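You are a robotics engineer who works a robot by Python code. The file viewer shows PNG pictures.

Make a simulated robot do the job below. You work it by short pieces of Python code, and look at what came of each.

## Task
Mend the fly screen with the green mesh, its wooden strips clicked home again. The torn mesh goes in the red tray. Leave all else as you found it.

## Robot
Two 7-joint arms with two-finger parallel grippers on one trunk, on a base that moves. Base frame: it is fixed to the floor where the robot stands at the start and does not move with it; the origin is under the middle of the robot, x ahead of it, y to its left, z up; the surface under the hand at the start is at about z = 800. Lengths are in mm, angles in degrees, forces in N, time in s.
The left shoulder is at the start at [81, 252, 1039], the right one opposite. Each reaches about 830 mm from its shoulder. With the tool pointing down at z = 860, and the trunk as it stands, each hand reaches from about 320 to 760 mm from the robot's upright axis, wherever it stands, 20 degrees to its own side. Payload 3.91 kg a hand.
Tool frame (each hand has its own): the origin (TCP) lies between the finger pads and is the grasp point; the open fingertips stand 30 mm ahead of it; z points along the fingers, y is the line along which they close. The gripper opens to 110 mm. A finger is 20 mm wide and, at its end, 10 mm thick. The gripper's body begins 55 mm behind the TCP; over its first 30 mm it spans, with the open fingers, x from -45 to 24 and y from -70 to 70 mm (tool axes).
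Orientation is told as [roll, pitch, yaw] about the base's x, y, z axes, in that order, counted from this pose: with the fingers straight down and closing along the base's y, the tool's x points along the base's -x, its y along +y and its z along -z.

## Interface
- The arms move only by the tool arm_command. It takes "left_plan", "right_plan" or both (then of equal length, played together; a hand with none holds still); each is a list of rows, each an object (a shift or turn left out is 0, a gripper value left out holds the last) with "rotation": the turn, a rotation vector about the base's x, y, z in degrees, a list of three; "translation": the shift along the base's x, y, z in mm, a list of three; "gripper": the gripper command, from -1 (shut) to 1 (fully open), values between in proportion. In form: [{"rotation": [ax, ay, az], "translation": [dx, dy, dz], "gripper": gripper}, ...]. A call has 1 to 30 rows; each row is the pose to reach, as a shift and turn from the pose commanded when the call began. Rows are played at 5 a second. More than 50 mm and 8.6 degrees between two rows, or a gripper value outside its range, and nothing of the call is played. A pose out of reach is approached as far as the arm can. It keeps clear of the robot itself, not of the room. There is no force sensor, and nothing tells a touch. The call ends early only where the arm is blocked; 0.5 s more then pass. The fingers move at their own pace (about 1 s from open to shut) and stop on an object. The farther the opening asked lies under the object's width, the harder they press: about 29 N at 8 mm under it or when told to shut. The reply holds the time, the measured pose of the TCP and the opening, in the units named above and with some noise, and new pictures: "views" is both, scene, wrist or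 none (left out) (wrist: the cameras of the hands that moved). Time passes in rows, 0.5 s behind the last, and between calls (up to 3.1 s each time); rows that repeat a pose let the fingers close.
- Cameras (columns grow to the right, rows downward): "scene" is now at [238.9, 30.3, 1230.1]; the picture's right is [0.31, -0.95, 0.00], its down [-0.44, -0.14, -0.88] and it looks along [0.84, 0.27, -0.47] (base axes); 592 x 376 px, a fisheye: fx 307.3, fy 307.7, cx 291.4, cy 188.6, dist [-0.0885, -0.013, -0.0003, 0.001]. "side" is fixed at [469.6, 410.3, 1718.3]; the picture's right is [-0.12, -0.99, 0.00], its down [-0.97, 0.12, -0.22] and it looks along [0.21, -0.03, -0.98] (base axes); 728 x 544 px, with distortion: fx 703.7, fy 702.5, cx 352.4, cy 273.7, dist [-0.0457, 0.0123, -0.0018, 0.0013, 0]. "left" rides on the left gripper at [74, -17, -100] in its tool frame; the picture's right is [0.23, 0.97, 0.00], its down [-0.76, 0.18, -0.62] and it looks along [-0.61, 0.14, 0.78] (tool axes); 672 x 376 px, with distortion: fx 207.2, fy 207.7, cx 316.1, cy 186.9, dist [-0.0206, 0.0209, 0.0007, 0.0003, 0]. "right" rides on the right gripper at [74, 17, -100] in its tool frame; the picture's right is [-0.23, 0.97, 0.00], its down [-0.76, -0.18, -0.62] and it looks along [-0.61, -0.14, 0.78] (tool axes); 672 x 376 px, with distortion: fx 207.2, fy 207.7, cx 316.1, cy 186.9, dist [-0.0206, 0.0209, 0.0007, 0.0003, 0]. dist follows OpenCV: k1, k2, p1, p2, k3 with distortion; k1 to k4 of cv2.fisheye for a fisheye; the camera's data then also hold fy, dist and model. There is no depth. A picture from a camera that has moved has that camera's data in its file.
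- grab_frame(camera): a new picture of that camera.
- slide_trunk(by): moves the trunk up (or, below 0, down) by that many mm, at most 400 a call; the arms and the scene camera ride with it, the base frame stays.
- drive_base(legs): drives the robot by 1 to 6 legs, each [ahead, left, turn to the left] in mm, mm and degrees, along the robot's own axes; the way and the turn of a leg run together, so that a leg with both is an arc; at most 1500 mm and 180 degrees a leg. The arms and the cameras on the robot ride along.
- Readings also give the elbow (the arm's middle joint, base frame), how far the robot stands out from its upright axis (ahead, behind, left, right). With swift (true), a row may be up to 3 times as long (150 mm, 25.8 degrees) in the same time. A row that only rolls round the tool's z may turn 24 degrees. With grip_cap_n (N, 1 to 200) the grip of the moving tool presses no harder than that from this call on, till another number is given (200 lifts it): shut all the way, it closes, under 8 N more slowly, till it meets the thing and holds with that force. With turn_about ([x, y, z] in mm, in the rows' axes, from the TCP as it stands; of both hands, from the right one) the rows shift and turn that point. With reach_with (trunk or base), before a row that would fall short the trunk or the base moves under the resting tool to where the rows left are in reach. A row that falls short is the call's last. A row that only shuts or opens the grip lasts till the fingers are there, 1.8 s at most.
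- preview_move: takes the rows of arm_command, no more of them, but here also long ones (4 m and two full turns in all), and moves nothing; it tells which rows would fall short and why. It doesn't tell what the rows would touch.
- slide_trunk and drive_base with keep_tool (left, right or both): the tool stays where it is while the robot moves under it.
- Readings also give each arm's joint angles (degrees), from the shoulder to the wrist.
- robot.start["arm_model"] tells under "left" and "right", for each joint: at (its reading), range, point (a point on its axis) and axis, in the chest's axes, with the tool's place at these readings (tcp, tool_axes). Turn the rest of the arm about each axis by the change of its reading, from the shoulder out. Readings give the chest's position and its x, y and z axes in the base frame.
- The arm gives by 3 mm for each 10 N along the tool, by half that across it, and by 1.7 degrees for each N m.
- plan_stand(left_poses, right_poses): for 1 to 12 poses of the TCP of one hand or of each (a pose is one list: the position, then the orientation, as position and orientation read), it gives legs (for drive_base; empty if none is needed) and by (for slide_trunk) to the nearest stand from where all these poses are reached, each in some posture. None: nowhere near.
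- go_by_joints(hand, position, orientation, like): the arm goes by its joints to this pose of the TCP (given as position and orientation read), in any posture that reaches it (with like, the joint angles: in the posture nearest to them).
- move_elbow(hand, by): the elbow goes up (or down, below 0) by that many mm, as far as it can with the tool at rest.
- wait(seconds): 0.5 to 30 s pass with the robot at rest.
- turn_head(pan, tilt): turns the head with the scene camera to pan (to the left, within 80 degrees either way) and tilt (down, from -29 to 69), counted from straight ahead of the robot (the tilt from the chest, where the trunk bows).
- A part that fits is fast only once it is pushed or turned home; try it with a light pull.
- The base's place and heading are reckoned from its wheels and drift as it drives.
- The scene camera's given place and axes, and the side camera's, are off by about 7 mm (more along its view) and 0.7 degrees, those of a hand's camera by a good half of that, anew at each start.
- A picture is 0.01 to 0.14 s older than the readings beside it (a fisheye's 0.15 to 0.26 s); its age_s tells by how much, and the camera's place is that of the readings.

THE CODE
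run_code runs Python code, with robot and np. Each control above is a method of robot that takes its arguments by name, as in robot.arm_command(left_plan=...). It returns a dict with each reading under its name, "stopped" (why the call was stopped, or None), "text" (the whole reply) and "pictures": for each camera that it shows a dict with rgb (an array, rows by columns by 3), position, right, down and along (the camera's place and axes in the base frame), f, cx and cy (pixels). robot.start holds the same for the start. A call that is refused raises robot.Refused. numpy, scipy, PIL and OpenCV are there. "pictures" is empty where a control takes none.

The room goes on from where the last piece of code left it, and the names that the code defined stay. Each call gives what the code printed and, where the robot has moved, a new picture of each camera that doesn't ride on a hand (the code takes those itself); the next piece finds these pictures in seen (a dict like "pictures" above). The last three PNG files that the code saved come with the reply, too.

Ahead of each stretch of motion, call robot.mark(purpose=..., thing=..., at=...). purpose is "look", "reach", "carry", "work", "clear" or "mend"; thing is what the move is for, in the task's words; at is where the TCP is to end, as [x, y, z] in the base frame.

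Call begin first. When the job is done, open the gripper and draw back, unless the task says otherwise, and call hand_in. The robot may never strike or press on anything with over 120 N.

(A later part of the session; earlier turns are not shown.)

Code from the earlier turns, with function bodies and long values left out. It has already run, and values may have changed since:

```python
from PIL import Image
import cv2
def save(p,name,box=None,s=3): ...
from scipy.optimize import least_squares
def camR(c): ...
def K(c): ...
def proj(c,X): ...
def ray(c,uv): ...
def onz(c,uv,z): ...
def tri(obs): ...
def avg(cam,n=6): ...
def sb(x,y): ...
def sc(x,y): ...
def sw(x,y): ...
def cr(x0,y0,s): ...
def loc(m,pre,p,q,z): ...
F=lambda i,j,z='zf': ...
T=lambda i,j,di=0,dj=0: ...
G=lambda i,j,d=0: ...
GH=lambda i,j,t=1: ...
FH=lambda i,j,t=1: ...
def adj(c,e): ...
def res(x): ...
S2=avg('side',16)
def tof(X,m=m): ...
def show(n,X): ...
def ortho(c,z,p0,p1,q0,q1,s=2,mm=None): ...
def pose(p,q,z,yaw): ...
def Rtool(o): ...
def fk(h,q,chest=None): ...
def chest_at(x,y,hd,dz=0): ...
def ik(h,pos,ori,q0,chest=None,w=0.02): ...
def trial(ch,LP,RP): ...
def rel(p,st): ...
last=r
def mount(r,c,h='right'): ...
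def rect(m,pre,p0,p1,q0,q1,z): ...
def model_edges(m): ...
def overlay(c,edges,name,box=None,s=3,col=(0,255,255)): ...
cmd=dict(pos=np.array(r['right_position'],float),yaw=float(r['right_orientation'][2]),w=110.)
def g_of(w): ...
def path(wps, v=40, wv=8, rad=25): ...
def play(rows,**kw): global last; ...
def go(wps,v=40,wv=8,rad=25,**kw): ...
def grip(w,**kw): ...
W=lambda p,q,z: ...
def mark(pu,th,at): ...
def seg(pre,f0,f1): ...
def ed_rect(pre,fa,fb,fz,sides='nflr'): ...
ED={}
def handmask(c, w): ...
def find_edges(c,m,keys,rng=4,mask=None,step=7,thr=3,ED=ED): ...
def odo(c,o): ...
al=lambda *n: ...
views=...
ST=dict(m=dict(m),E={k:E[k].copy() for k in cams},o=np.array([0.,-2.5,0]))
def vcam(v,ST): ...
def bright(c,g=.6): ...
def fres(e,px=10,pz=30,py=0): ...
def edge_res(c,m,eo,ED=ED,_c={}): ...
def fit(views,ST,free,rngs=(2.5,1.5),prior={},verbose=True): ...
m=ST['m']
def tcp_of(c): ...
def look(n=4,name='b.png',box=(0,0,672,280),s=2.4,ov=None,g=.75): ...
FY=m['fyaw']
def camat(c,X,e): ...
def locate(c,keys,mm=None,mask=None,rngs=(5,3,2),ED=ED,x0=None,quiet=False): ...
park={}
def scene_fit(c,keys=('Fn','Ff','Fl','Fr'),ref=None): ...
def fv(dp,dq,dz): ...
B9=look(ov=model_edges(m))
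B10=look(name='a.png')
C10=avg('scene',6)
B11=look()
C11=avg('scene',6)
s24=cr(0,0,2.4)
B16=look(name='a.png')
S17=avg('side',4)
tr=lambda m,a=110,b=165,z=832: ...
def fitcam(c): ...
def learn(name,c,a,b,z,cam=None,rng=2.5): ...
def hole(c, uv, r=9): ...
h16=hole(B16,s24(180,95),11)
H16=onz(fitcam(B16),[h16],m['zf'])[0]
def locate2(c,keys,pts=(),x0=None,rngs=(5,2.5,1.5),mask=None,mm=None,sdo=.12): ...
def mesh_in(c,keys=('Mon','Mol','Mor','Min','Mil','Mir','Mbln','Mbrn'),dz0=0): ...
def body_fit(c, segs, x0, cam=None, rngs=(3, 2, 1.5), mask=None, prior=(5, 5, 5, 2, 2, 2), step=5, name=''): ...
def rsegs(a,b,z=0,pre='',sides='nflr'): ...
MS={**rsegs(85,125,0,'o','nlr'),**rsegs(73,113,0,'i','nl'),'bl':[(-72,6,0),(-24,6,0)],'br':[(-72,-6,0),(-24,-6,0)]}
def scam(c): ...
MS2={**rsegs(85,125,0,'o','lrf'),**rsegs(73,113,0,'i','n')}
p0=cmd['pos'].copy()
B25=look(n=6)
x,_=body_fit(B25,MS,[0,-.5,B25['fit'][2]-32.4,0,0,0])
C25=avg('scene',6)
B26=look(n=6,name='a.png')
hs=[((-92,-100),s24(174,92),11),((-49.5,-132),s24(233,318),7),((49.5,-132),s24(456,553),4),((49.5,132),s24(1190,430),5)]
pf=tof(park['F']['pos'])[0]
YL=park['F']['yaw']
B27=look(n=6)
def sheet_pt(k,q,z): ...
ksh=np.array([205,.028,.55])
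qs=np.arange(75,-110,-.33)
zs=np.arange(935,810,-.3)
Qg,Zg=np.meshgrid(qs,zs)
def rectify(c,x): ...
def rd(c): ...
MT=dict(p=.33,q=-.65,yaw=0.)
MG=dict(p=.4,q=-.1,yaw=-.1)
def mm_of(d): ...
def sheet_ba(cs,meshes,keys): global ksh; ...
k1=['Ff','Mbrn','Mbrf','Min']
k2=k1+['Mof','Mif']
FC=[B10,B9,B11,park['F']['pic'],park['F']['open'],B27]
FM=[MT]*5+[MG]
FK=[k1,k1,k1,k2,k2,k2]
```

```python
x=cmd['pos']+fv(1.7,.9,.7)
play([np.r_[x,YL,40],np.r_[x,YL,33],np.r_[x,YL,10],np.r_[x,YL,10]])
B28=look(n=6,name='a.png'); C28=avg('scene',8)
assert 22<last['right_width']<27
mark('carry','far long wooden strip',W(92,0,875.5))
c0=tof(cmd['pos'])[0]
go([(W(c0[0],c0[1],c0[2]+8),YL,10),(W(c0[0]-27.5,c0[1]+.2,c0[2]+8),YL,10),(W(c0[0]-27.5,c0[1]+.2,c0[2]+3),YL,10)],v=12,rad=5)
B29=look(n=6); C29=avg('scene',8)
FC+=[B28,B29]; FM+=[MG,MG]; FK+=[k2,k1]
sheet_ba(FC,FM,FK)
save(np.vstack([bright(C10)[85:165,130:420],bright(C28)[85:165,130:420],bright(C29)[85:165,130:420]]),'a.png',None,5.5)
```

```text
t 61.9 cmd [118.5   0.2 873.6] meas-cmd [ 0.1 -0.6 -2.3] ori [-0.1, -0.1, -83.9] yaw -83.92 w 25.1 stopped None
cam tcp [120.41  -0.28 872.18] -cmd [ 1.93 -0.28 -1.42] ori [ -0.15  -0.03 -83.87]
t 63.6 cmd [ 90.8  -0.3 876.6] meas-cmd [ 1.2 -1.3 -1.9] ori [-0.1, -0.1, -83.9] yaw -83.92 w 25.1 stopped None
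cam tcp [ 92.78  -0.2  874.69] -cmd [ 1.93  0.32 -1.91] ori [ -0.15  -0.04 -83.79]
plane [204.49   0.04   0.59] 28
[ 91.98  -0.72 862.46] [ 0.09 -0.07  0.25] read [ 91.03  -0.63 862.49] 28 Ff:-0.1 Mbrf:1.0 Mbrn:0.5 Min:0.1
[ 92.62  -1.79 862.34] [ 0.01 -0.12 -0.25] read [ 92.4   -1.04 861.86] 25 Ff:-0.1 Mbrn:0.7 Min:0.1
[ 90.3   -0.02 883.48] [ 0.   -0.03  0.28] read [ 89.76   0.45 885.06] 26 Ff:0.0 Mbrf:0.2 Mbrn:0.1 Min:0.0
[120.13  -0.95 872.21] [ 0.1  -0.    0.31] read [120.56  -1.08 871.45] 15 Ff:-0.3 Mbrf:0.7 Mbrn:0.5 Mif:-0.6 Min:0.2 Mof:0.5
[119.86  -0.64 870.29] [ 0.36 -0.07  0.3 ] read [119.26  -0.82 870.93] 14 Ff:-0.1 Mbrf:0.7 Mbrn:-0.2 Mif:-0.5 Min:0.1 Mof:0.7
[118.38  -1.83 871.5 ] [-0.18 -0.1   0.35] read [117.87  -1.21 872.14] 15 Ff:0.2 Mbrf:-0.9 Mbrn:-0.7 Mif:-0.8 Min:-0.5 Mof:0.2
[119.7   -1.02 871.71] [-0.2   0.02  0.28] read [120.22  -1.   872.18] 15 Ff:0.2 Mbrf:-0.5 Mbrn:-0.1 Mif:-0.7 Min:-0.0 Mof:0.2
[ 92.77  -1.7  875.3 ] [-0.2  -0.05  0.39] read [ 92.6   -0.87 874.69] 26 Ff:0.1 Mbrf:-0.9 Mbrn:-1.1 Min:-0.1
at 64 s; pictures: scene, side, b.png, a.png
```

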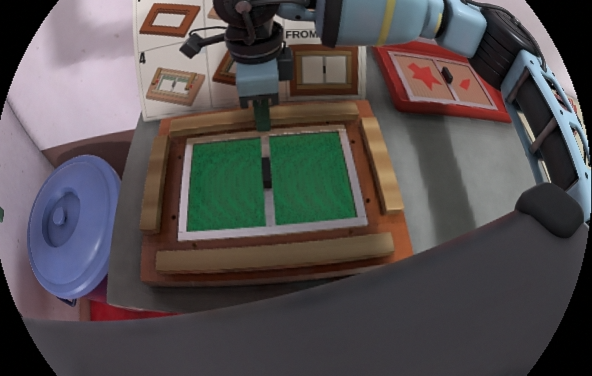

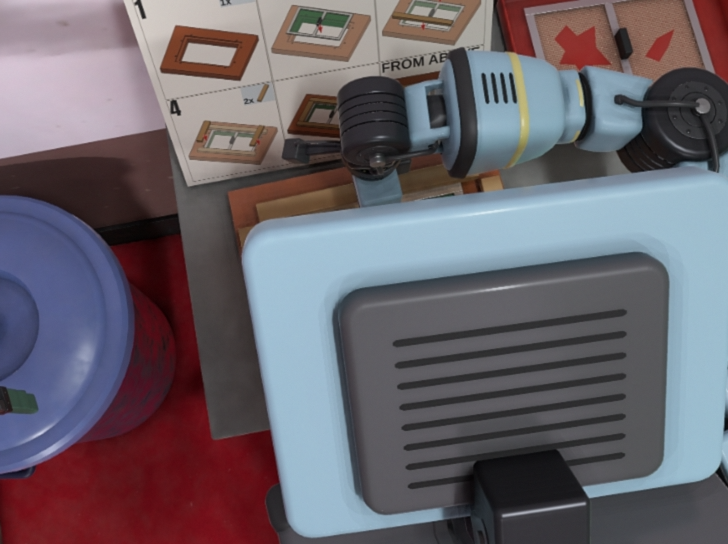

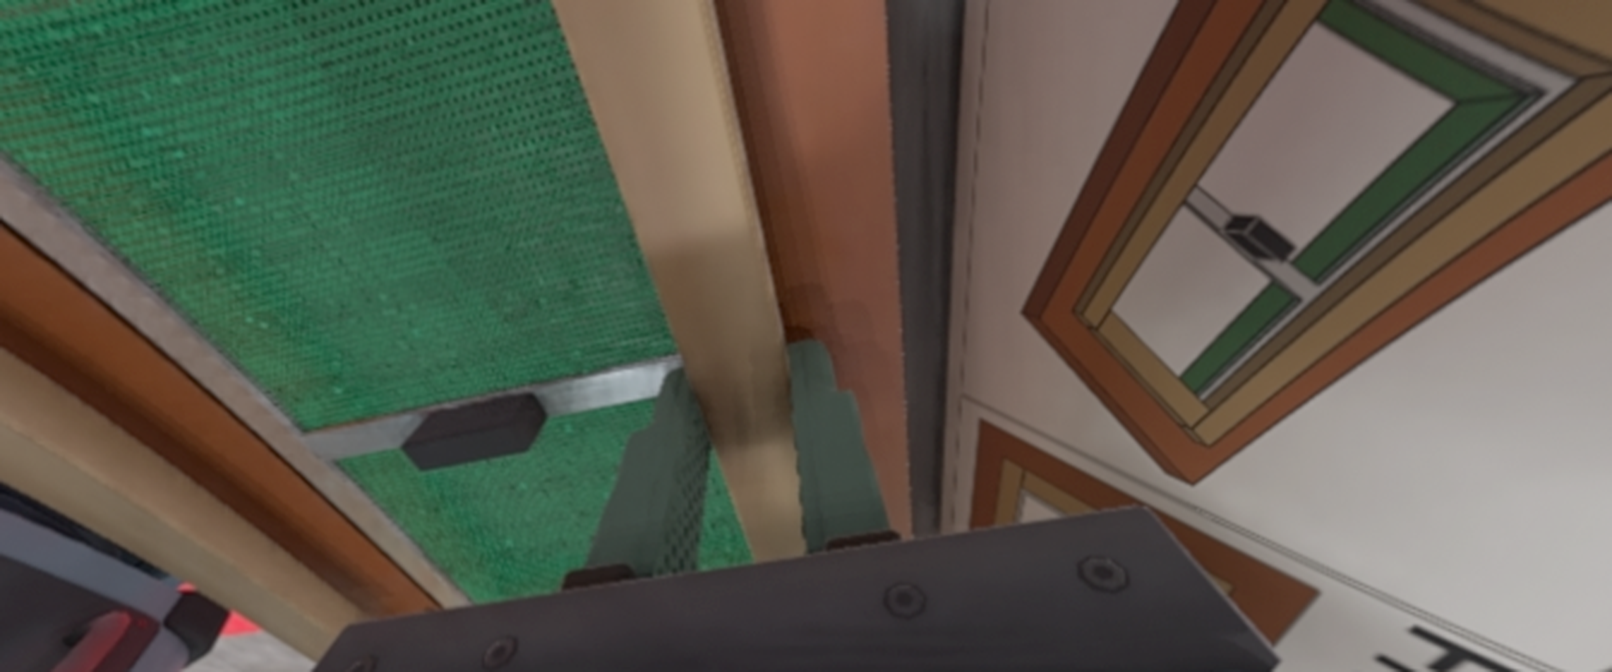

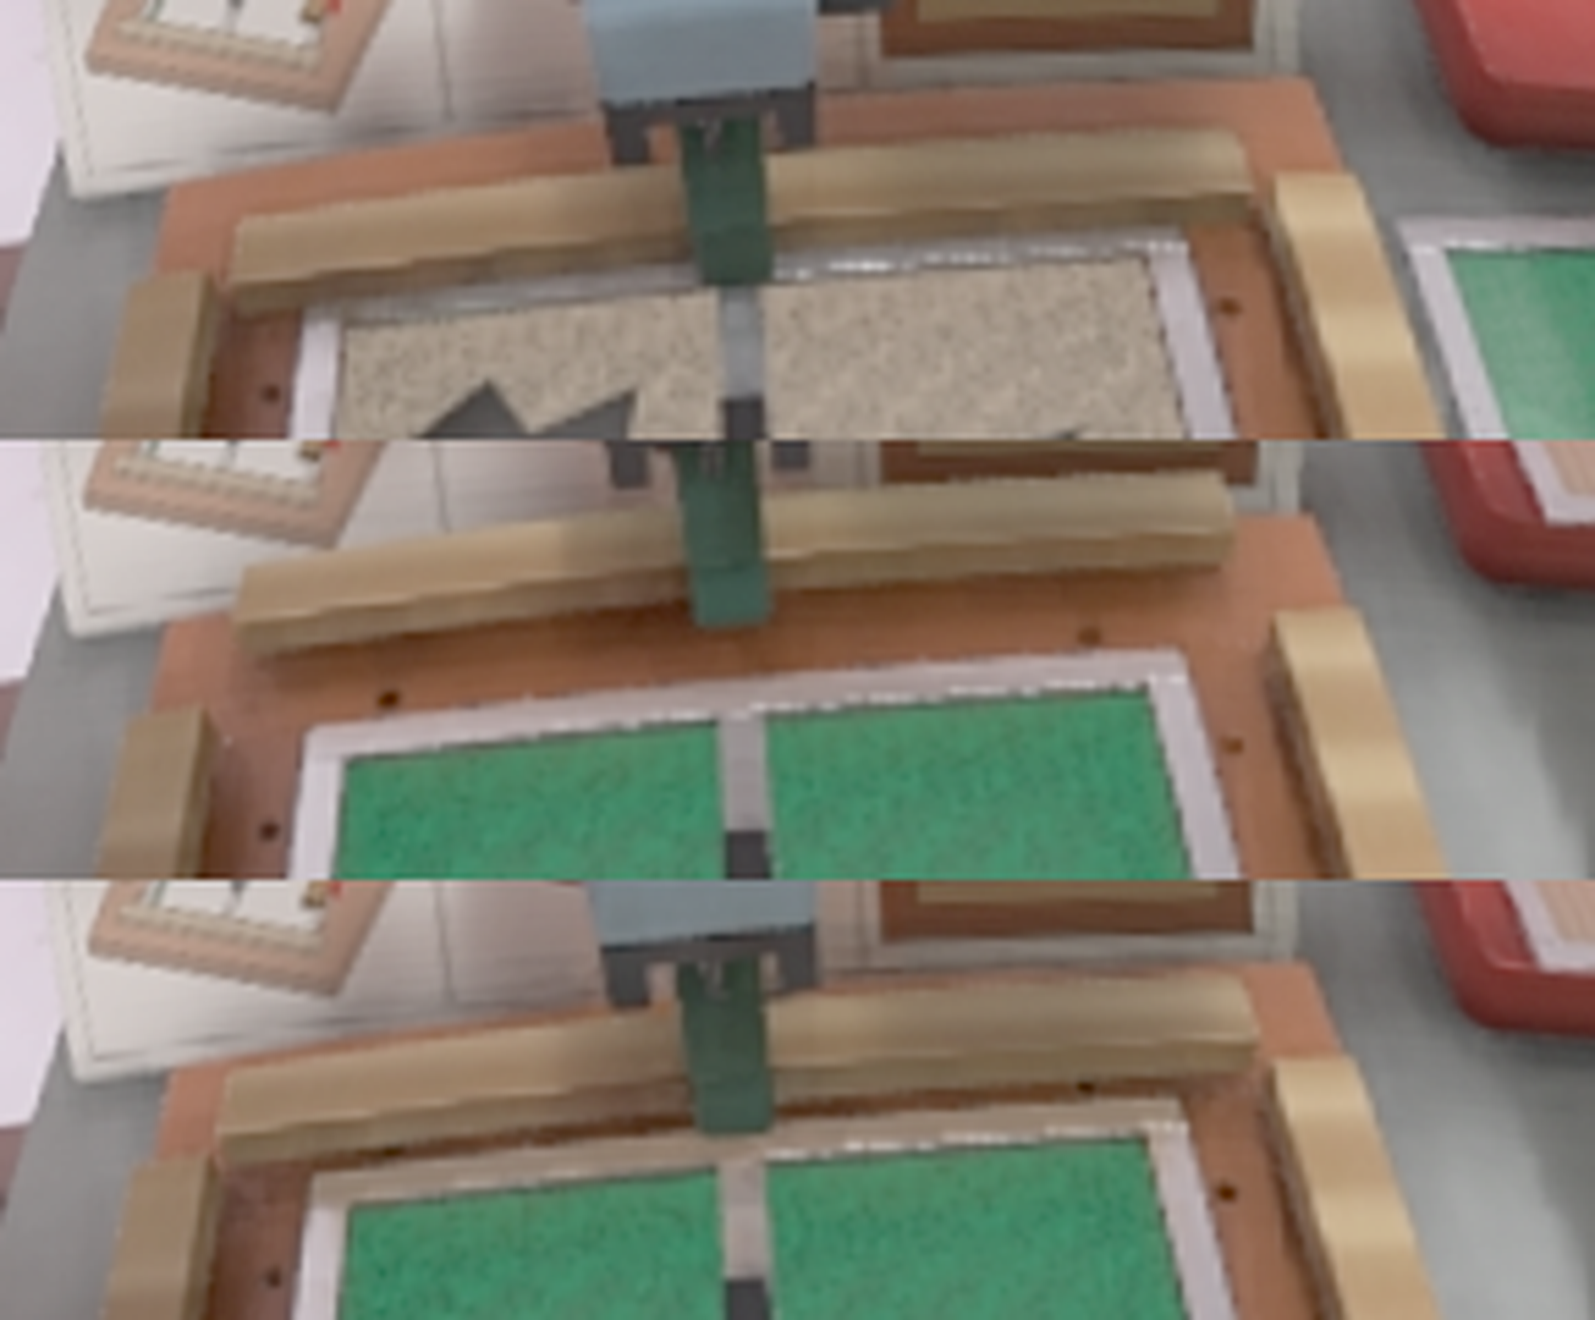

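```python
LS={'a':[(-12.6,-120,0),(-12.6,120,0)],'b':[(12.6,-120,0),(12.6,120,0)]}
def strip_wrist(c,p,dz):
    return body_fit(c,LS,[p,0,845.6+dz,0,0,0],prior=(5,.01,.3,.05,.01,2),name='wrist')[0]
for c,p,dz in((B10,92,0),(FC[3],120,9.8),(B28,120,9.8),(B29,92.8,13.4)): strip_wrist(c,p,dz)
LS2={'l':[(-11,144.5,0),(11,144.5,0)],'r':[(-11,-144.5,0),(11,-144.5,0)],'f1':[(12.5,-140,0),(12.5,-25,0)],'f2':[(12.5,30,0),(12.5,140,0)],'n1':[(-12.5,-140,0),(-12.5,-25,0)],'n2':[(-12.5,30,0),(-12.5,140,0)]}
for c,p,dz in((C10,92,0),(C11,90.3,21),(park['F']['scene'],120,9.8),(C28,120,9.8),(C29,92.8,13.4)): body_fit(c,LS2,[p,0,845.6+dz,0,0,0],cam=scam(c),prior=(5,5,.2,.1,.01,2),step=1.5,name='scene',rngs=(2,1.5))
sd_=avg('side',8)
def sframe(c):
    cc=odo(adj(c,ST['E']['side']),ST['o']); cc['rgb']=bright(c); eo=find_edges(cc,m,['Ff','Fl','Fr'],1.5,step=3)
    e=edge_res(cc,m,eo); ks=np.array([a[0] for a in eo]); ts=np.array([a[1] for a in eo])
    print('Ff',np.median(e[(ks=='Ff')&((ts<.2)|(ts>.8))]).round(2),'Fl',np.median(e[(ks=='Fl')&(ts>.5)]).round(2),'Fr',np.median(e[(ks=='Fr')&(ts>.88)]).round(2))
for c in (S2,S17,sd_): sframe(c)
```

```text
wrist [ 92.45  -0.   845.72   0.     0.     0.19] sd [0.24 0.01 0.3  0.05 0.01 0.2 ] a:0.1(31) b:-1.4(20)
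wrist [119.95   0.   855.3   -0.    -0.     0.  ] sd [0.2  0.01 0.29 0.05 0.01 0.18] a:-0.1(31) b:0.9(21)
wrist [119.28   0.   855.35  -0.    -0.    -0.01] sd [0.25 0.01 0.29 0.05 0.01 0.23] a:-0.1(29) b:0.4(23)
wrist [ 92.07   0.   858.97  -0.    -0.    -0.05] sd [0.21 0.01 0.28 0.05 0.01 0.18] a:-0.0(30) b:0.1(23)
scene [ 91.83   0.83 845.63   0.    -0.     0.15] sd [0.26 0.52 0.2  0.1  0.01 0.15] l:0.1(7) r:-0.2(7) f1:-0.2(44) f2:-0.1(40) n1:0.2(45) n2:0.1(42)
scene [ 88.51   1.48 866.57  -0.    -0.     0.35] sd [0.27 0.56 0.2  0.1  0.01 0.15] l:-0.3(7) r:0.2(7) f1:-0.2(39) f2:0.0(42) n1:0.1(47) n2:-0.0(43)
scene [122.89   1.48 855.42  -0.    -0.     0.42] sd [0.3  0.64 0.2  0.1  0.01 0.17] l:0.0(7) r:-1.3(7) f1:-0.3(43) f2:-0.1(40) n1:0.3(45) n2:0.1(41)
scene [121.24  -0.26 855.43  -0.    -0.     0.41] sd [0.29 0.64 0.2  0.1  0.01 0.17] l:0.3(6) r:-0.3(6) f1:-0.2(43) f2:0.0(39) n1:0.3(45) n2:0.0(41)
scene [ 93.7    1.21 859.03   0.    -0.     0.28] sd [0.27 0.74 0.2  0.1  0.01 0.15] l:0.2(7) r:-0.9(7) f1:-0.2(44) f2:-0.1(41) n1:0.2(45) n2:0.1(43)
Ff -0.18 Fl 0.29 Fr 0.15
Ff -0.33 Fl 0.23 Fr 1.16
numpy/_core/fromnumeric.py:3860: RuntimeWarning: Mean of empty slice.
  return _methods._mean(a, axis=axis, dtype=dtype,
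numpy/_core/_methods.py:144: RuntimeWarning: invalid value encountered in scalar divide
  ret = ret.dtype.type(ret / rcount)
Ff -0.26 Fl 0.3 Fr nan
at 64 s; pictures: none, as the robot has not moved
```

```python
for nm,(a,b) in dict(FfL=((1,.88),(1,.99)),FfR=((1,-.99),(1,-.87)),FlN=((-1,1),(-.62,1)),FlF=((.62,1),(1,1)),FrN=((-.95,-1),(-.66,-1)),FrF=((.6,-1),(1,-1)),FnL=((-1,.83),(-1,1)),FnM=((-1,-.6),(-1,.8))).items():
    ED[nm]=lambda m,a=a,b=b:[loc(m,'f',u*m['fa'],v*m['fb'],m['zf']) for u,v in(a,b)]
def shole(c,cc,p,q):
    u=proj(cc,W(p,q,m['zf']))[0]; img=bright(c,.75)[...,0].astype(float)
    x0,y0=np.round(u).astype(int); yy,xx=np.mgrid[y0-3:y0+4,x0-3:x0+4]; pt=img[y0-3:y0+4,x0-3:x0+4]
    f=lambda v:(v[0]+v[1]*(xx-x0)+v[2]*(yy-y0)-v[3]*np.exp(-((xx-v[4])**2+(yy-v[5])**2)/(2*v[6]**2))-pt).ravel()
    o=least_squares(f,[np.median(pt),0,0,40,u[0],u[1],1.2],loss='soft_l1',f_scale=3); return o.x[4:6],o.x[3]
HS=[(49.7,132),(-49.7,132),(49.7,-132),(-49.7,-132)]
def scam(c,holes=HS,keys=('FfL','FfR','FlN','FlF','FrN','FrF','FnL'),vb=False):
    c0=adj(c,ST['E']['scene']+views[3]['e']); cb=dict(c0); cb['rgb']=bright(c,.75); e=np.zeros(6)
    for rng in(2.5,1.5):
        eo=find_edges(adj(cb,e),m,list(keys),rng,step=2); hs=[(W(p,q,m['zf']),shole(c,adj(c0,e),p,q)[0]) for p,q in holes]
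        def f(e):
            cc=adj(c0,e); r=edge_res(cc,m,eo); h=np.concatenate([proj(cc,X)[0]-u for X,u in hs]+[[]])
            return np.r_[np.sign(r)*np.sqrt(np.log1p((r/.3)**2))*.4,np.sign(h)*np.sqrt(np.log1p((h/.3)**2))*1.5,e/[.7,.7,.7,.15,.15,.15]]
        e=least_squares(f,e).x
    cc=adj(c0,e)
    if vb: print(e.round(2),[(proj(cc,X)[0]-u).round(1).tolist() for X,u in hs])
    return cc
rows_=[]
for c,p,dz in((C10,92,0),(C11,90.3,21),(park['F']['scene'],120,9.8),(C28,120,9.8),(C29,92.8,13.4)):
    cc=scam(c,vb=True); x,_=body_fit(c,LS2,[p,0,845.6+dz,0,0,0],cam=cc,prior=(5,5,.2,.1,.01,2),step=1.5,name='scene',rngs=(2,1.5))
    cc['rgb']=bright(c,.75)
    im=np.hstack([ortho(cc,845.6+dz,p-20,p+20,120,165,12),ortho(cc,845.6+dz,p-20,p+20,-165,-120,12)])[::2].copy()
    im[:,240]=(0,255,255); im[:,540+300]=(0,255,255); rows_.append(im)
Image.fromarray(np.vstack(rows_)).save('a.png')
```

```text
[ 0.21  0.07 -0.23  0.14 -0.06 -0.04] [[-0.0, 0.2], [0.0, -0.1], [0.0, 0.3], [0.0, -0.1]]
scene [ 91.89   0.54 845.63   0.    -0.     0.1 ] sd [0.26 0.54 0.2  0.1  0.01 0.15] l:0.2(7) r:-0.2(7) f1:-0.2(44) f2:-0.1(40) n1:0.2(45) n2:0.1(42)
[ 0.19 -0.11  0.01  0.15 -0.06 -0.04] [[0.2, 0.4], [-0.1, -0.1], [-0.1, 0.3], [0.1, -0.2]]
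scene [ 87.93   1.3  866.57  -0.    -0.     0.23] sd [0.26 0.64 0.2  0.1  0.01 0.15] l:-0.4(7) r:0.3(7) f1:-0.2(39) f2:0.0(42) n1:0.1(47) n2:-0.0(43)
[ 0.17 -0.03  0.05  0.13 -0.04 -0.06] [[-0.0, 0.1], [-0.2, -0.2], [0.0, 0.2], [0.1, -0.1]]
scene [122.23   1.04 855.42  -0.    -0.     0.32] sd [0.29 0.71 0.2  0.1  0.01 0.17] l:0.1(7) r:-1.1(7) f1:-0.2(43) f2:-0.1(40) n1:0.2(45) n2:0.0(41)
[ 0.17 -0.03 -0.01  0.13 -0.04  0.01] [[0.0, 0.1], [-0.2, -0.1], [-0.1, 0.1], [0.2, -0.1]]
scene [120.96  -0.09 855.43  -0.    -0.     0.44] sd [0.29 0.59 0.2  0.1  0.01 0.17] l:0.2(6) r:-0.2(6) f1:-0.2(44) f2:0.0(39) n1:0.3(45) n2:0.0(42)
[ 0.06  0.11 -0.14  0.13 -0.06 -0.06] [[-0.0, 0.1], [-0.1, -0.1], [0.2, 0.0], [-0.3, 0.0]]
scene [ 93.78   1.21 859.03   0.    -0.     0.24] sd [0.27 0.74 0.2  0.1  0.01 0.15] l:0.2(7) r:-0.9(7) f1:-0.2(44) f2:-0.1(41) n1:0.2(45) n2:0.1(43)
at 64 s; pictures: a.png
```

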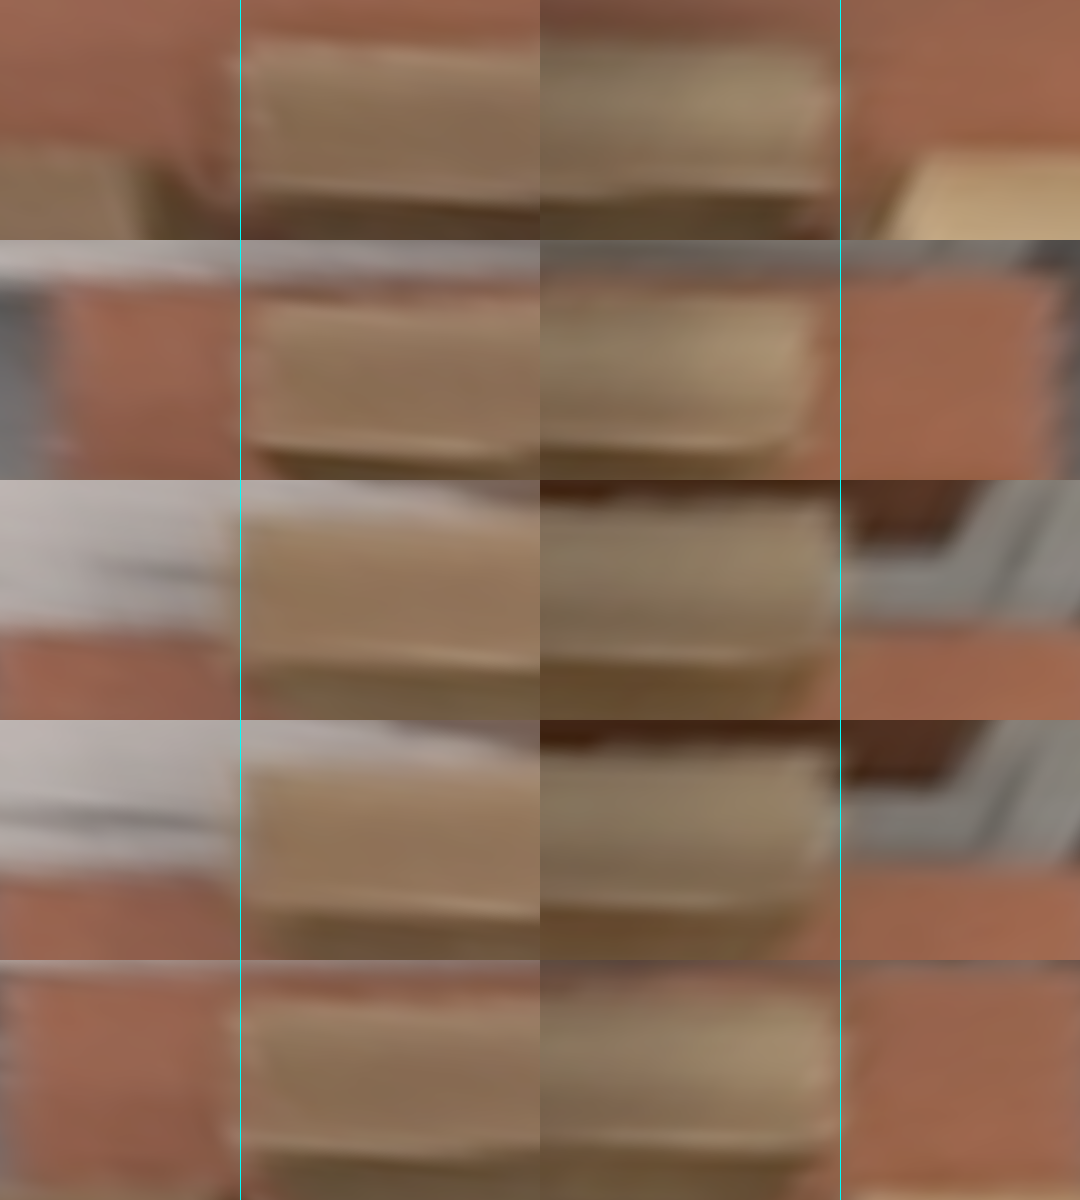

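```python
B30=look(n=8); C30=avg('scene',10); print(B29['age_s'],B30['age_s'],C29['age_s'],C30['age_s'])
FC+=[B30]; FM+=[MG]; FK+=[k1]
sheet_ba(FC,FM,FK)
rows_=[]
for c,p,dz in((C10,92,0),(C30,92.8,13.4)):
    cc=scam(c,vb=True); x,_=body_fit(c,LS2,[p,0,845.6+dz,0,0,0],cam=cc,prior=(5,5,.2,.1,.01,2),step=1.5,name='scene',rngs=(2,1.5))
    cc['rgb']=bright(c,.75)
    im=np.hstack([ortho(cc,845.6+dz,p-20,p+20,120,165,12),ortho(cc,845.6+dz,p-20,p+20,-165,-120,12)])[::2].copy()
    im[:,240]=(0,255,255); im[:,540+300]=(0,255,255); rows_.append(im)
Image.fromarray(np.vstack(rows_)).save('a.png')
```

```text
cam tcp [ 92.78  -0.2  874.69] -cmd [ 1.93  0.32 -1.91] ori [ -0.15  -0.04 -83.79]
0.021 0.021 0.254 0.254
plane [204.46   0.04   0.59] 27
[ 91.96  -0.12 862.49] [ 0.1  -0.05  0.24] read [ 91.03  -0.63 862.49] 27 Ff:-0.1 Mbrf:0.7 Mbrn:0.7 Min:0.1
[ 92.61  -1.17 862.36] [ 0.02 -0.11 -0.27] read [ 92.4   -1.04 861.86] 25 Ff:-0.1 Mbrn:0.6 Min:0.1
[ 90.28   0.57 883.5 ] [ 0.01 -0.02  0.28] read [ 89.76   0.45 885.06] 25 Ff:0.1 Mbrf:0.8 Mbrn:0.6 Min:0.0
[120.08  -0.27 872.27] [0.12 0.01 0.27] read [120.56  -1.08 871.45] 15 Ff:-0.3 Mbrf:1.5 Mbrn:0.3 Mif:-0.6 Min:0.2 Mof:0.5
[119.87  -0.1  870.3 ] [ 0.36 -0.07  0.31] read [119.26  -0.82 870.93] 14 Ff:-0.1 Mbrf:1.3 Mbrn:0.2 Mif:-0.5 Min:0.1 Mof:0.6
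[118.4   -1.29 871.53] [-0.19 -0.1   0.36] read [117.87  -1.21 872.14] 15 Ff:0.2 Mbrf:-0.3 Mbrn:-0.3 Mif:-0.7 Min:-0.4 Mof:0.3
[119.77  -0.57 871.71] [-0.23  0.01  0.32] read [120.22  -1.   872.18] 15 Ff:0.2 Mbrf:-0.1 Mbrn:0.1 Mif:-0.7 Min:-0.0 Mof:0.2
[ 92.75  -1.09 875.32] [-0.19 -0.04  0.37] read [ 92.6   -0.87 874.69] 24 Ff:0.1 Mbrf:-0.2 Mbrn:-0.5 Min:-0.1
[ 92.75  -1.08 875.33] [-0.19 -0.05  0.37] read [ 92.6   -0.87 874.69] 24 Ff:0.1 Mbrf:-0.2 Mbrn:-0.5 Min:-0.1
[ 0.21  0.07 -0.23  0.14 -0.06 -0.04] [[-0.0, 0.2], [0.0, -0.1], [0.0, 0.3], [0.0, -0.1]]
scene [ 91.89   0.54 845.63   0.    -0.     0.1 ] sd [0.26 0.54 0.2  0.1  0.01 0.15] l:0.2(7) r:-0.2(7) f1:-0.2(44) f2:-0.1(40) n1:0.2(45) n2:0.1(42)
[ 0.06  0.11 -0.17  0.13 -0.05 -0.06] [[0.0, 0.0], [-0.1, -0.1], [0.2, 0.0], [-0.3, 0.0]]
scene [ 93.79   1.29 859.03   0.    -0.     0.24] sd [0.27 0.74 0.2  0.1  0.01 0.15] l:0.2(7) r:-0.9(7) f1:-0.2(44) f2:-0.1(41) n1:0.1(45) n2:0.1(43)
at 64 s; pictures: b.png, a.png
```

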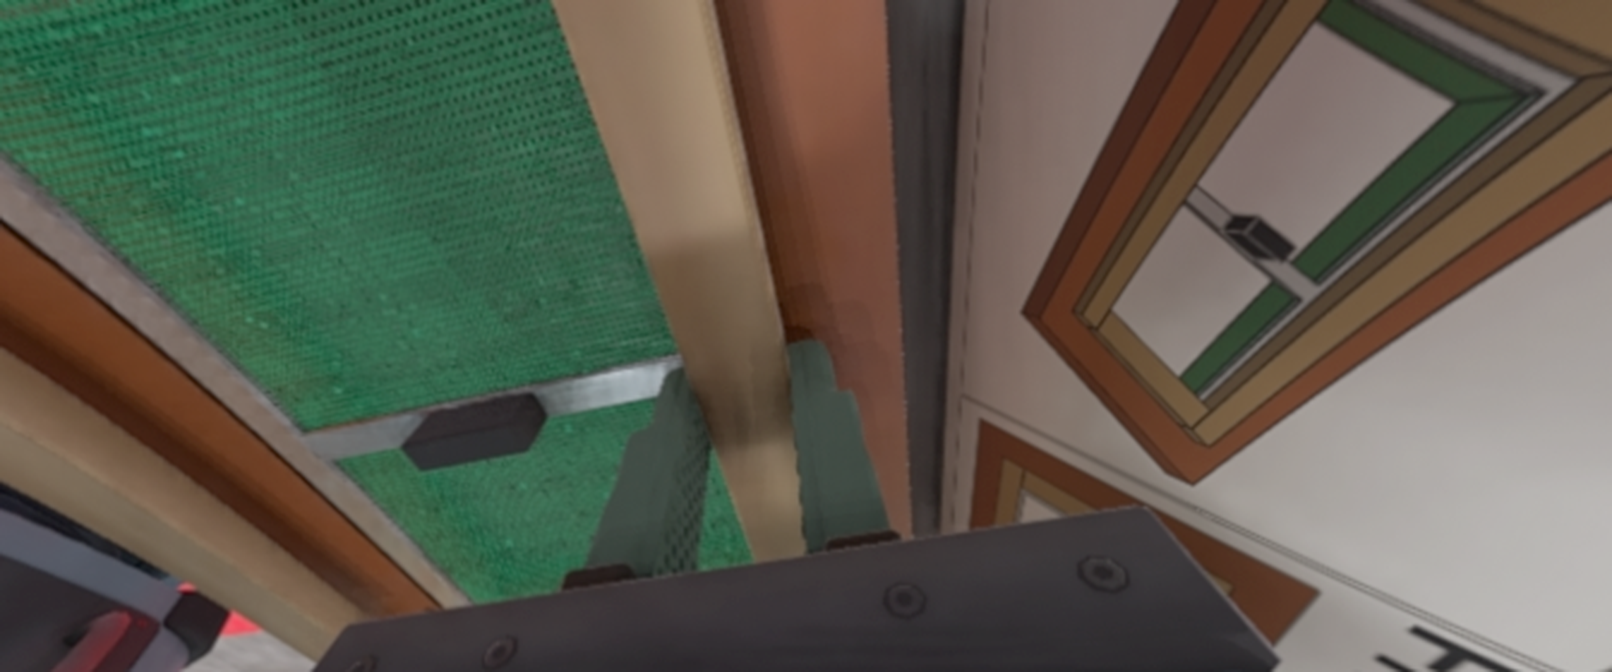

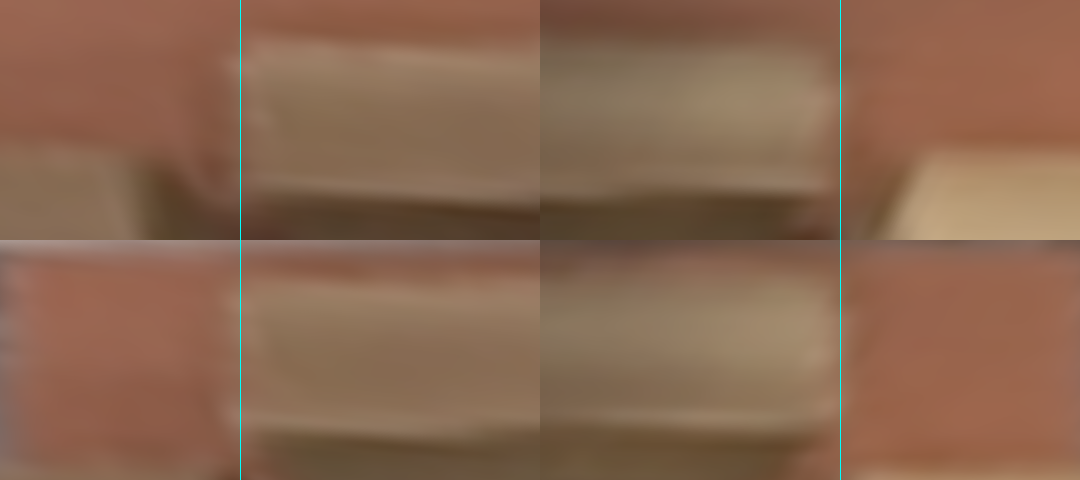

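```python
mark('work','far long wooden strip',W(92,0,862))
p0=cmd['pos'].copy(); y0=cmd['yaw']-.1
play([np.r_[p0+fv(*d),y0,10] for d in ((-.7,.5,-1.2),(-.7,.5,-3),(-.7,.5,-4.8),(-.7,.5,-6.5))])
B31=look(n=6)
sheet_ba([B10,B28,B30,B31],[MT,MG,MG,MG],[k1,k2,k1,k1])
```

```text
t 64.6 cmd [ 90.1   0.2 870.1] meas-cmd [ 2.   1.1 -1.5] ori [-0.1, -0.3, -84.0] yaw -84.02 w 25.1 stopped None
cam tcp [ 92.46   0.67 869.61] -cmd [ 2.27  0.73 -0.49] ori [ -0.02  -0.15 -83.9 ]
plane [205.08   0.04   0.59] 27
[ 91.84   0.26 862.66] [ 0.17 -0.05  0.18] read [ 91.03  -0.63 862.49] 27 Ff:-0.1 Mbrf:-0.7 Mbrn:-0.6 Min:0.1
[119.83  -0.33 872.01] [-0.18  0.01  0.34] read [120.22  -1.   872.18] 15 Ff:0.0 Mbrf:-0.0 Mbrn:0.2 Mif:-0.6 Min:0.1 Mof:0.3
[ 92.63  -0.79 875.56] [-0.11 -0.03  0.34] read [ 92.6   -0.87 874.69] 25 Ff:0.1 Mbrf:0.1 Mbrn:-0.1 Min:-0.0
[ 92.72   0.26 870.01] [-0.1  -0.15  0.28] read [ 92.28   0.   869.61] 26 Ff:0.1 Mbrf:0.0 Mbrn:-0.1 Min:-0.1
at 65 s; pictures: scene, side, b.png, a.png
```

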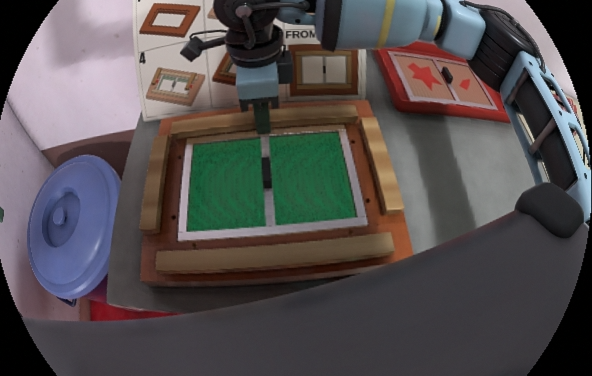

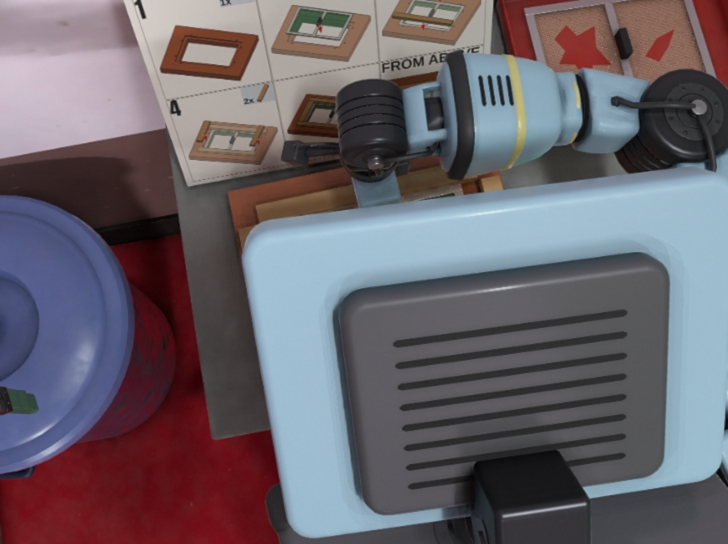

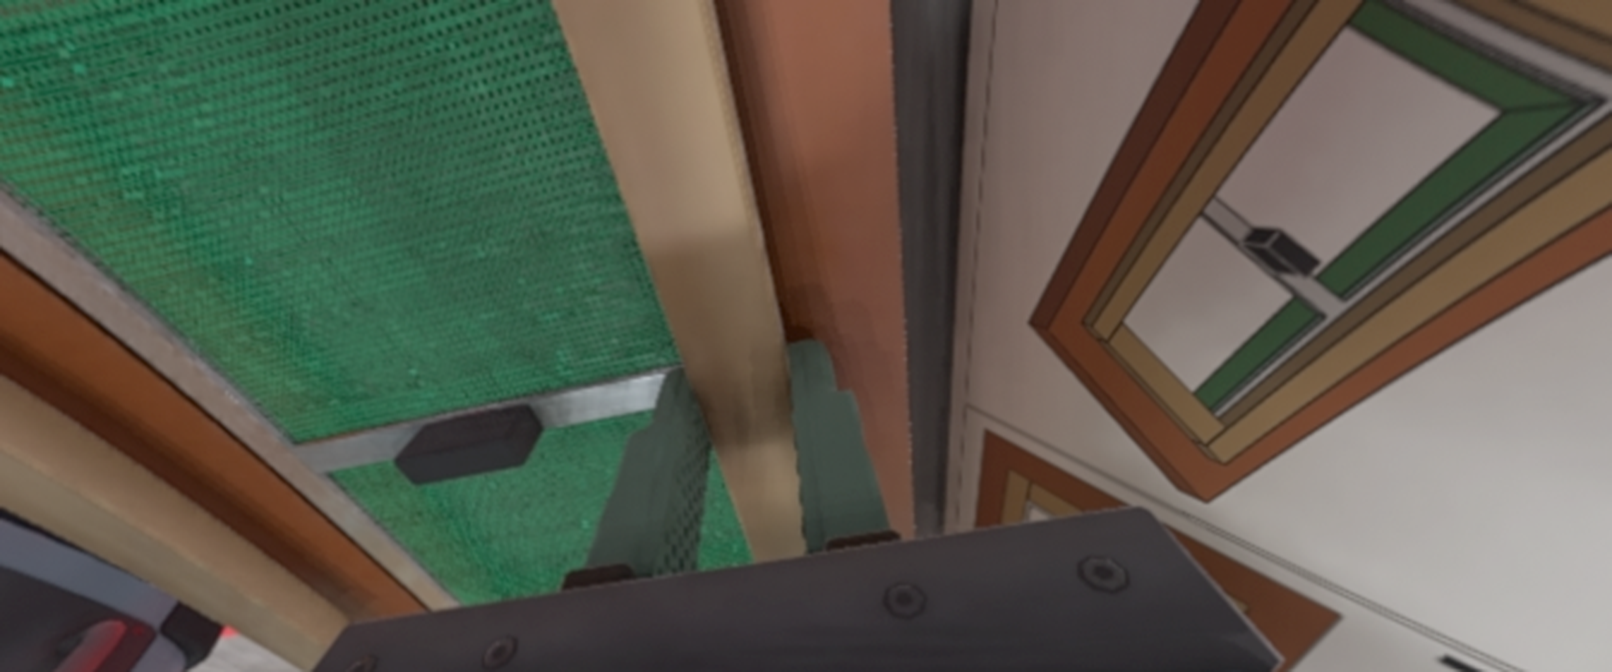

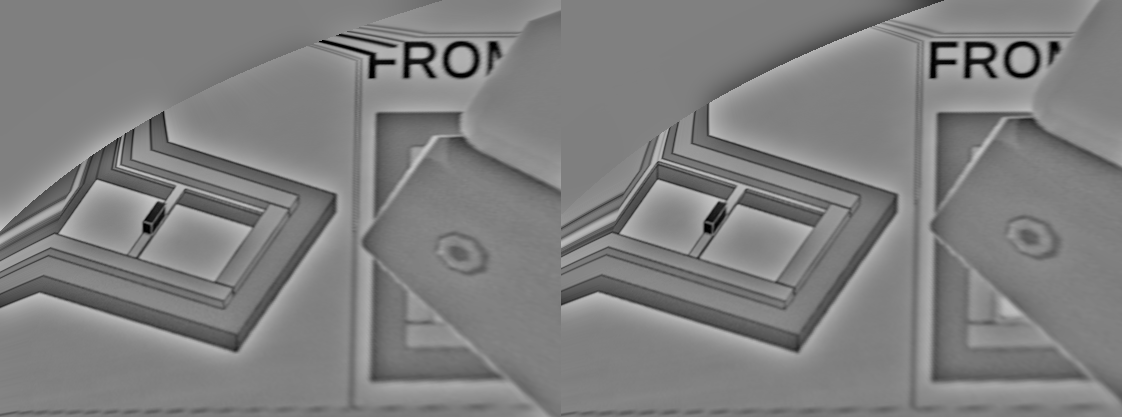

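```python
p0=cmd['pos'].copy()
play([np.r_[p0+fv(*d),y0,10] for d in ((-.3,0,-2.5),(-.4,0,-5.5),(-.4,0,-8.5),(-.4,0,-11),(-.4,0,-13.5))])
B32=look(n=6); C32=avg('scene',6)
sheet_ba([B10,B28,B30,B32],[MT,MG,MG,MG],[k1,k2,k1,k1])
save(np.vstack([bright(C10)[85:165,130:420],bright(C32)[85:165,130:420]]),'a.png',None,5.5)
```

```text
t 65.8 cmd [ 89.7   0.2 856.6] meas-cmd [1.5 0.  6.3] ori [0.4, -0.2, -83.9] yaw -84.02 w 25.1 stopped None
cam tcp [ 91.78  -0.17 863.73] -cmd [ 2.07 -0.14  7.13] ori [  0.37  -0.26 -83.9 ]
plane [204.76   0.04   0.58] 26
[ 91.87   0.21 862.67] [ 0.16 -0.07  0.21] read [ 91.03  -0.63 862.49] 26 Ff:-0.1 Mbrf:0.0 Mbrn:0.8 Min:0.1
[119.82  -0.35 871.96] [-0.19  0.    0.34] read [120.22  -1.   872.18] 15 Ff:0.1 Mbrf:-0.0 Mbrn:0.2 Mif:-0.6 Min:0.1 Mof:0.3
[ 92.67  -0.82 875.54] [-0.13 -0.05  0.36] read [ 92.6   -0.87 874.69] 23 Ff:0.1 Mbrf:0.0 Mbrn:-0.2 Min:-0.0
[ 91.94   0.06 862.85] [ 0.33 -0.21  0.23] read [ 91.59  -0.84 863.73] 26 Ff:0.1 Mbrf:-0.1 Mbrn:-0.2 Min:-0.1
at 66 s; pictures: scene, side, b.png, a.png
```

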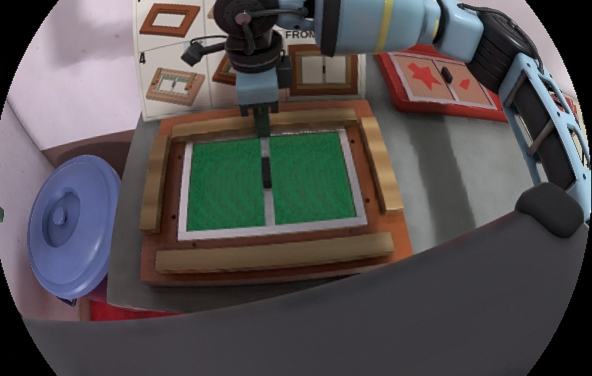

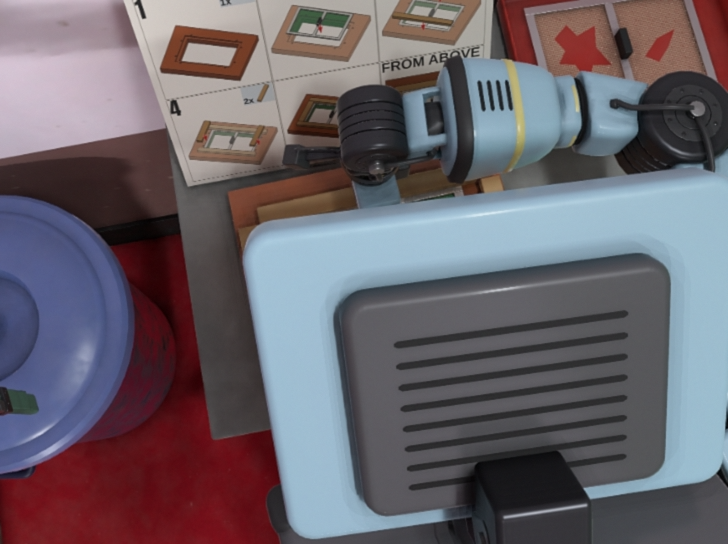

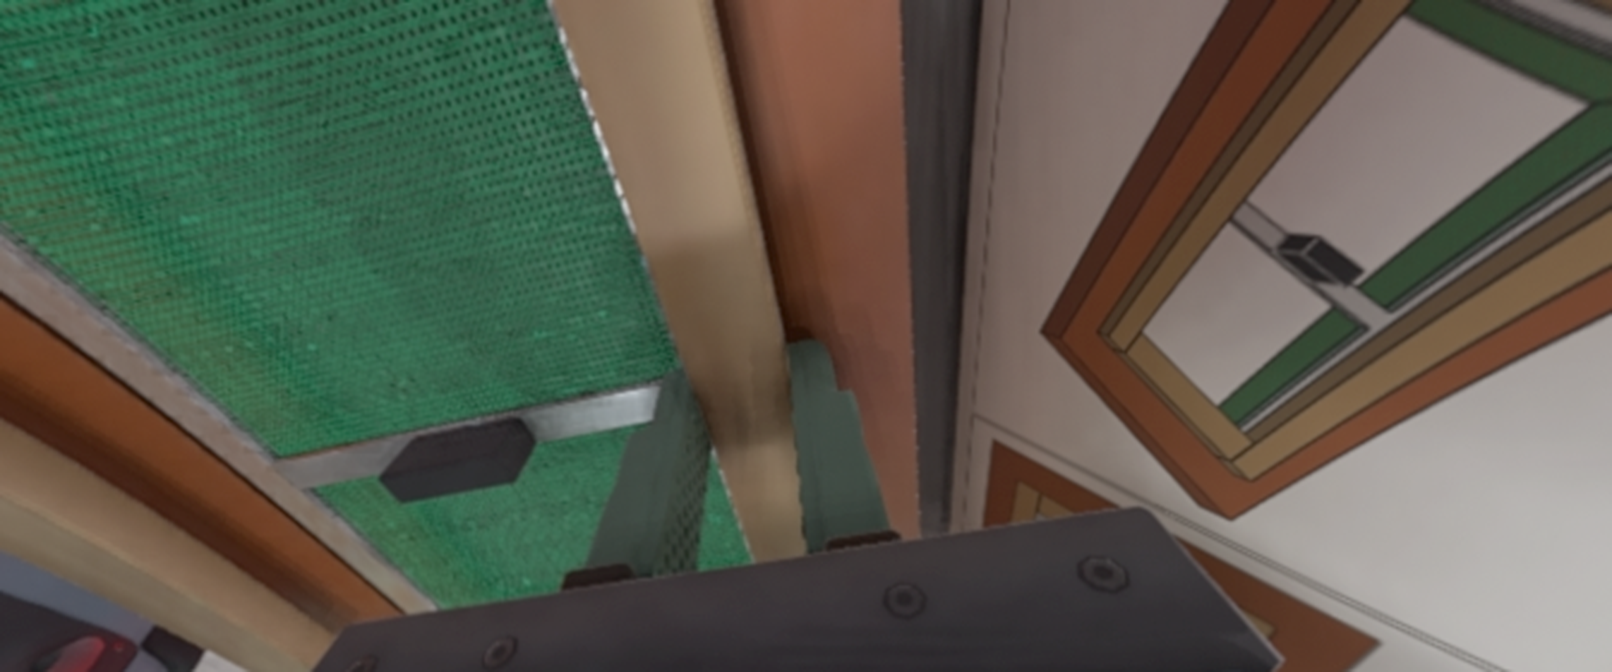

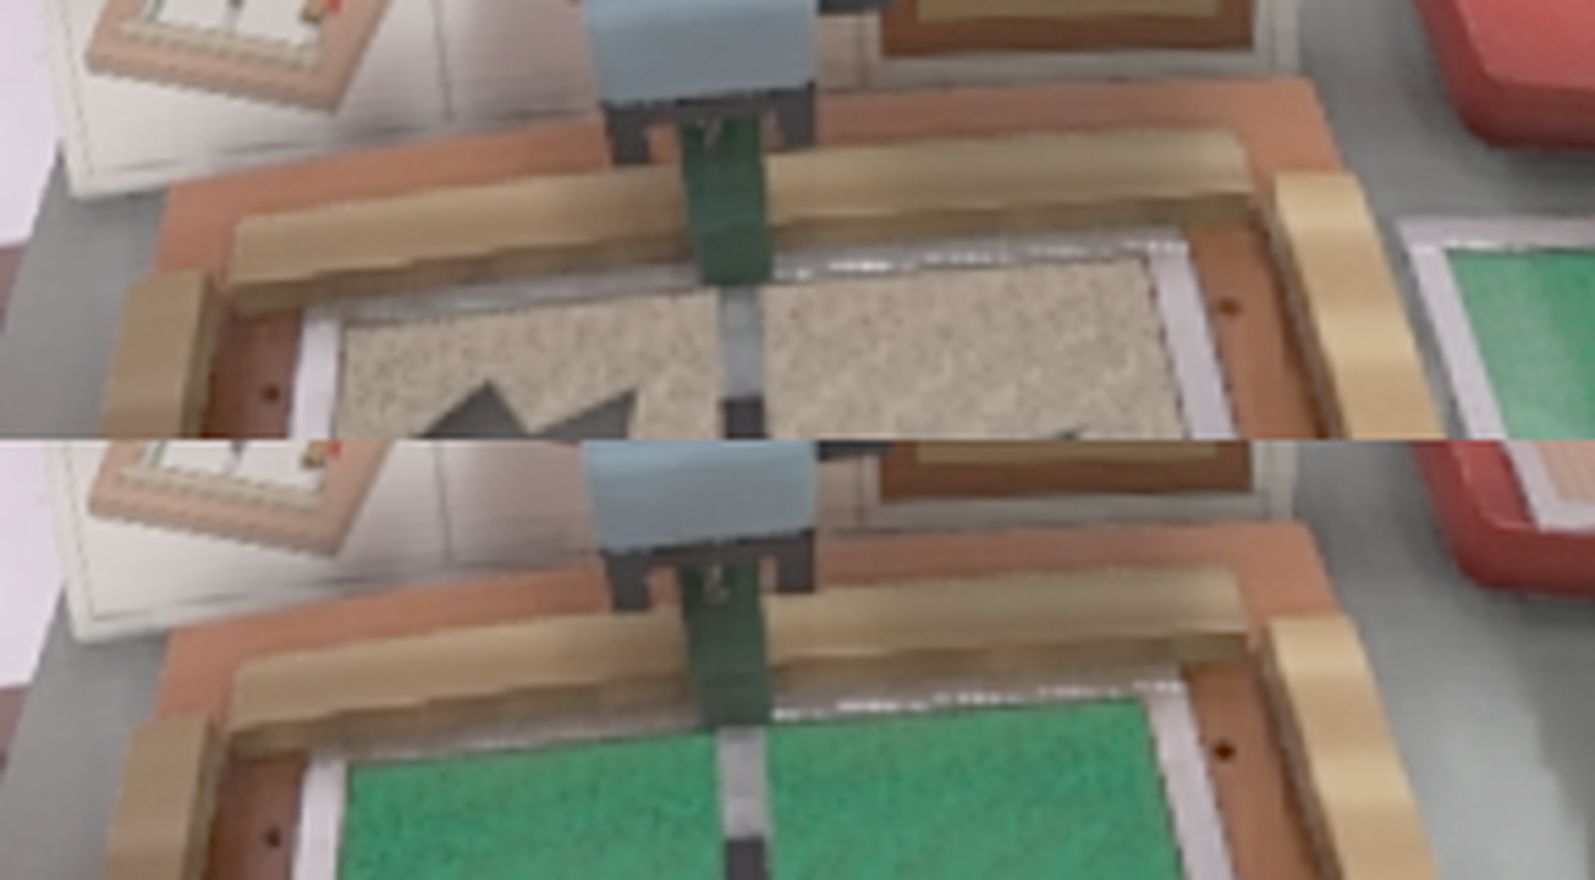

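```python
p0=cmd['pos'].copy()
play([np.r_[p0+fv(*d),y0,10] for d in ((0,0,-2),(0,0,-4))])
B33=look(n=6); C33=avg('scene',6)
sheet_ba([B10,B28,B32,B33],[MT,MG,MG,MG],[k1,k2,k1,k1])
a=np.vstack([bright(c)[0:30,215:330] for c in (B10,B11,B28,B30,B32,B33)]+[bright(c)[205:232,290:345].repeat(1,1)[:, :55].repeat(1,1).reshape(27,55,3).repeat(1,1) if 0 else np.zeros((1,115,3),np.uint8) for c in (B10,)])
save(a,'a.png',None,7)
```

```text
t 66.6 cmd [ 89.7   0.2 852.6] meas-cmd [ 1.4  0.  10.2] ori [0.6, -0.1, -84.0] yaw -84.02 w 25.1 stopped None
cam tcp [ 91.87  -0.63 862.36] -cmd [ 2.2  -0.58  9.76] ori [  0.57  -0.02 -83.96]
plane [204.88   0.04   0.59] 27
[ 91.85   0.15 862.67] [ 0.17 -0.06  0.19] read [ 91.03  -0.63 862.49] 27 Ff:-0.1 Mbrf:-0.0 Mbrn:0.8 Min:0.2
[119.81  -0.43 871.96] [-0.18 -0.    0.33] read [120.22  -1.   872.18] 15 Ff:0.1 Mbrf:-0.1 Mbrn:0.1 Mif:-0.6 Min:0.1 Mof:0.3
[ 91.92  -0.   862.83] [ 0.34 -0.2   0.22] read [ 91.59  -0.84 863.73] 27 Ff:0.1 Mbrf:-0.1 Mbrn:-0.2 Min:-0.1
[ 91.81  -0.07 862.72] [ 0.57 -0.07  0.22] read [ 91.68  -1.3  862.36] 27 Ff:0.1 Mbrf:-0.1 Mbrn:-0.2 Min:-0.1
at 67 s; pictures: scene, side, b.png, a.png
```

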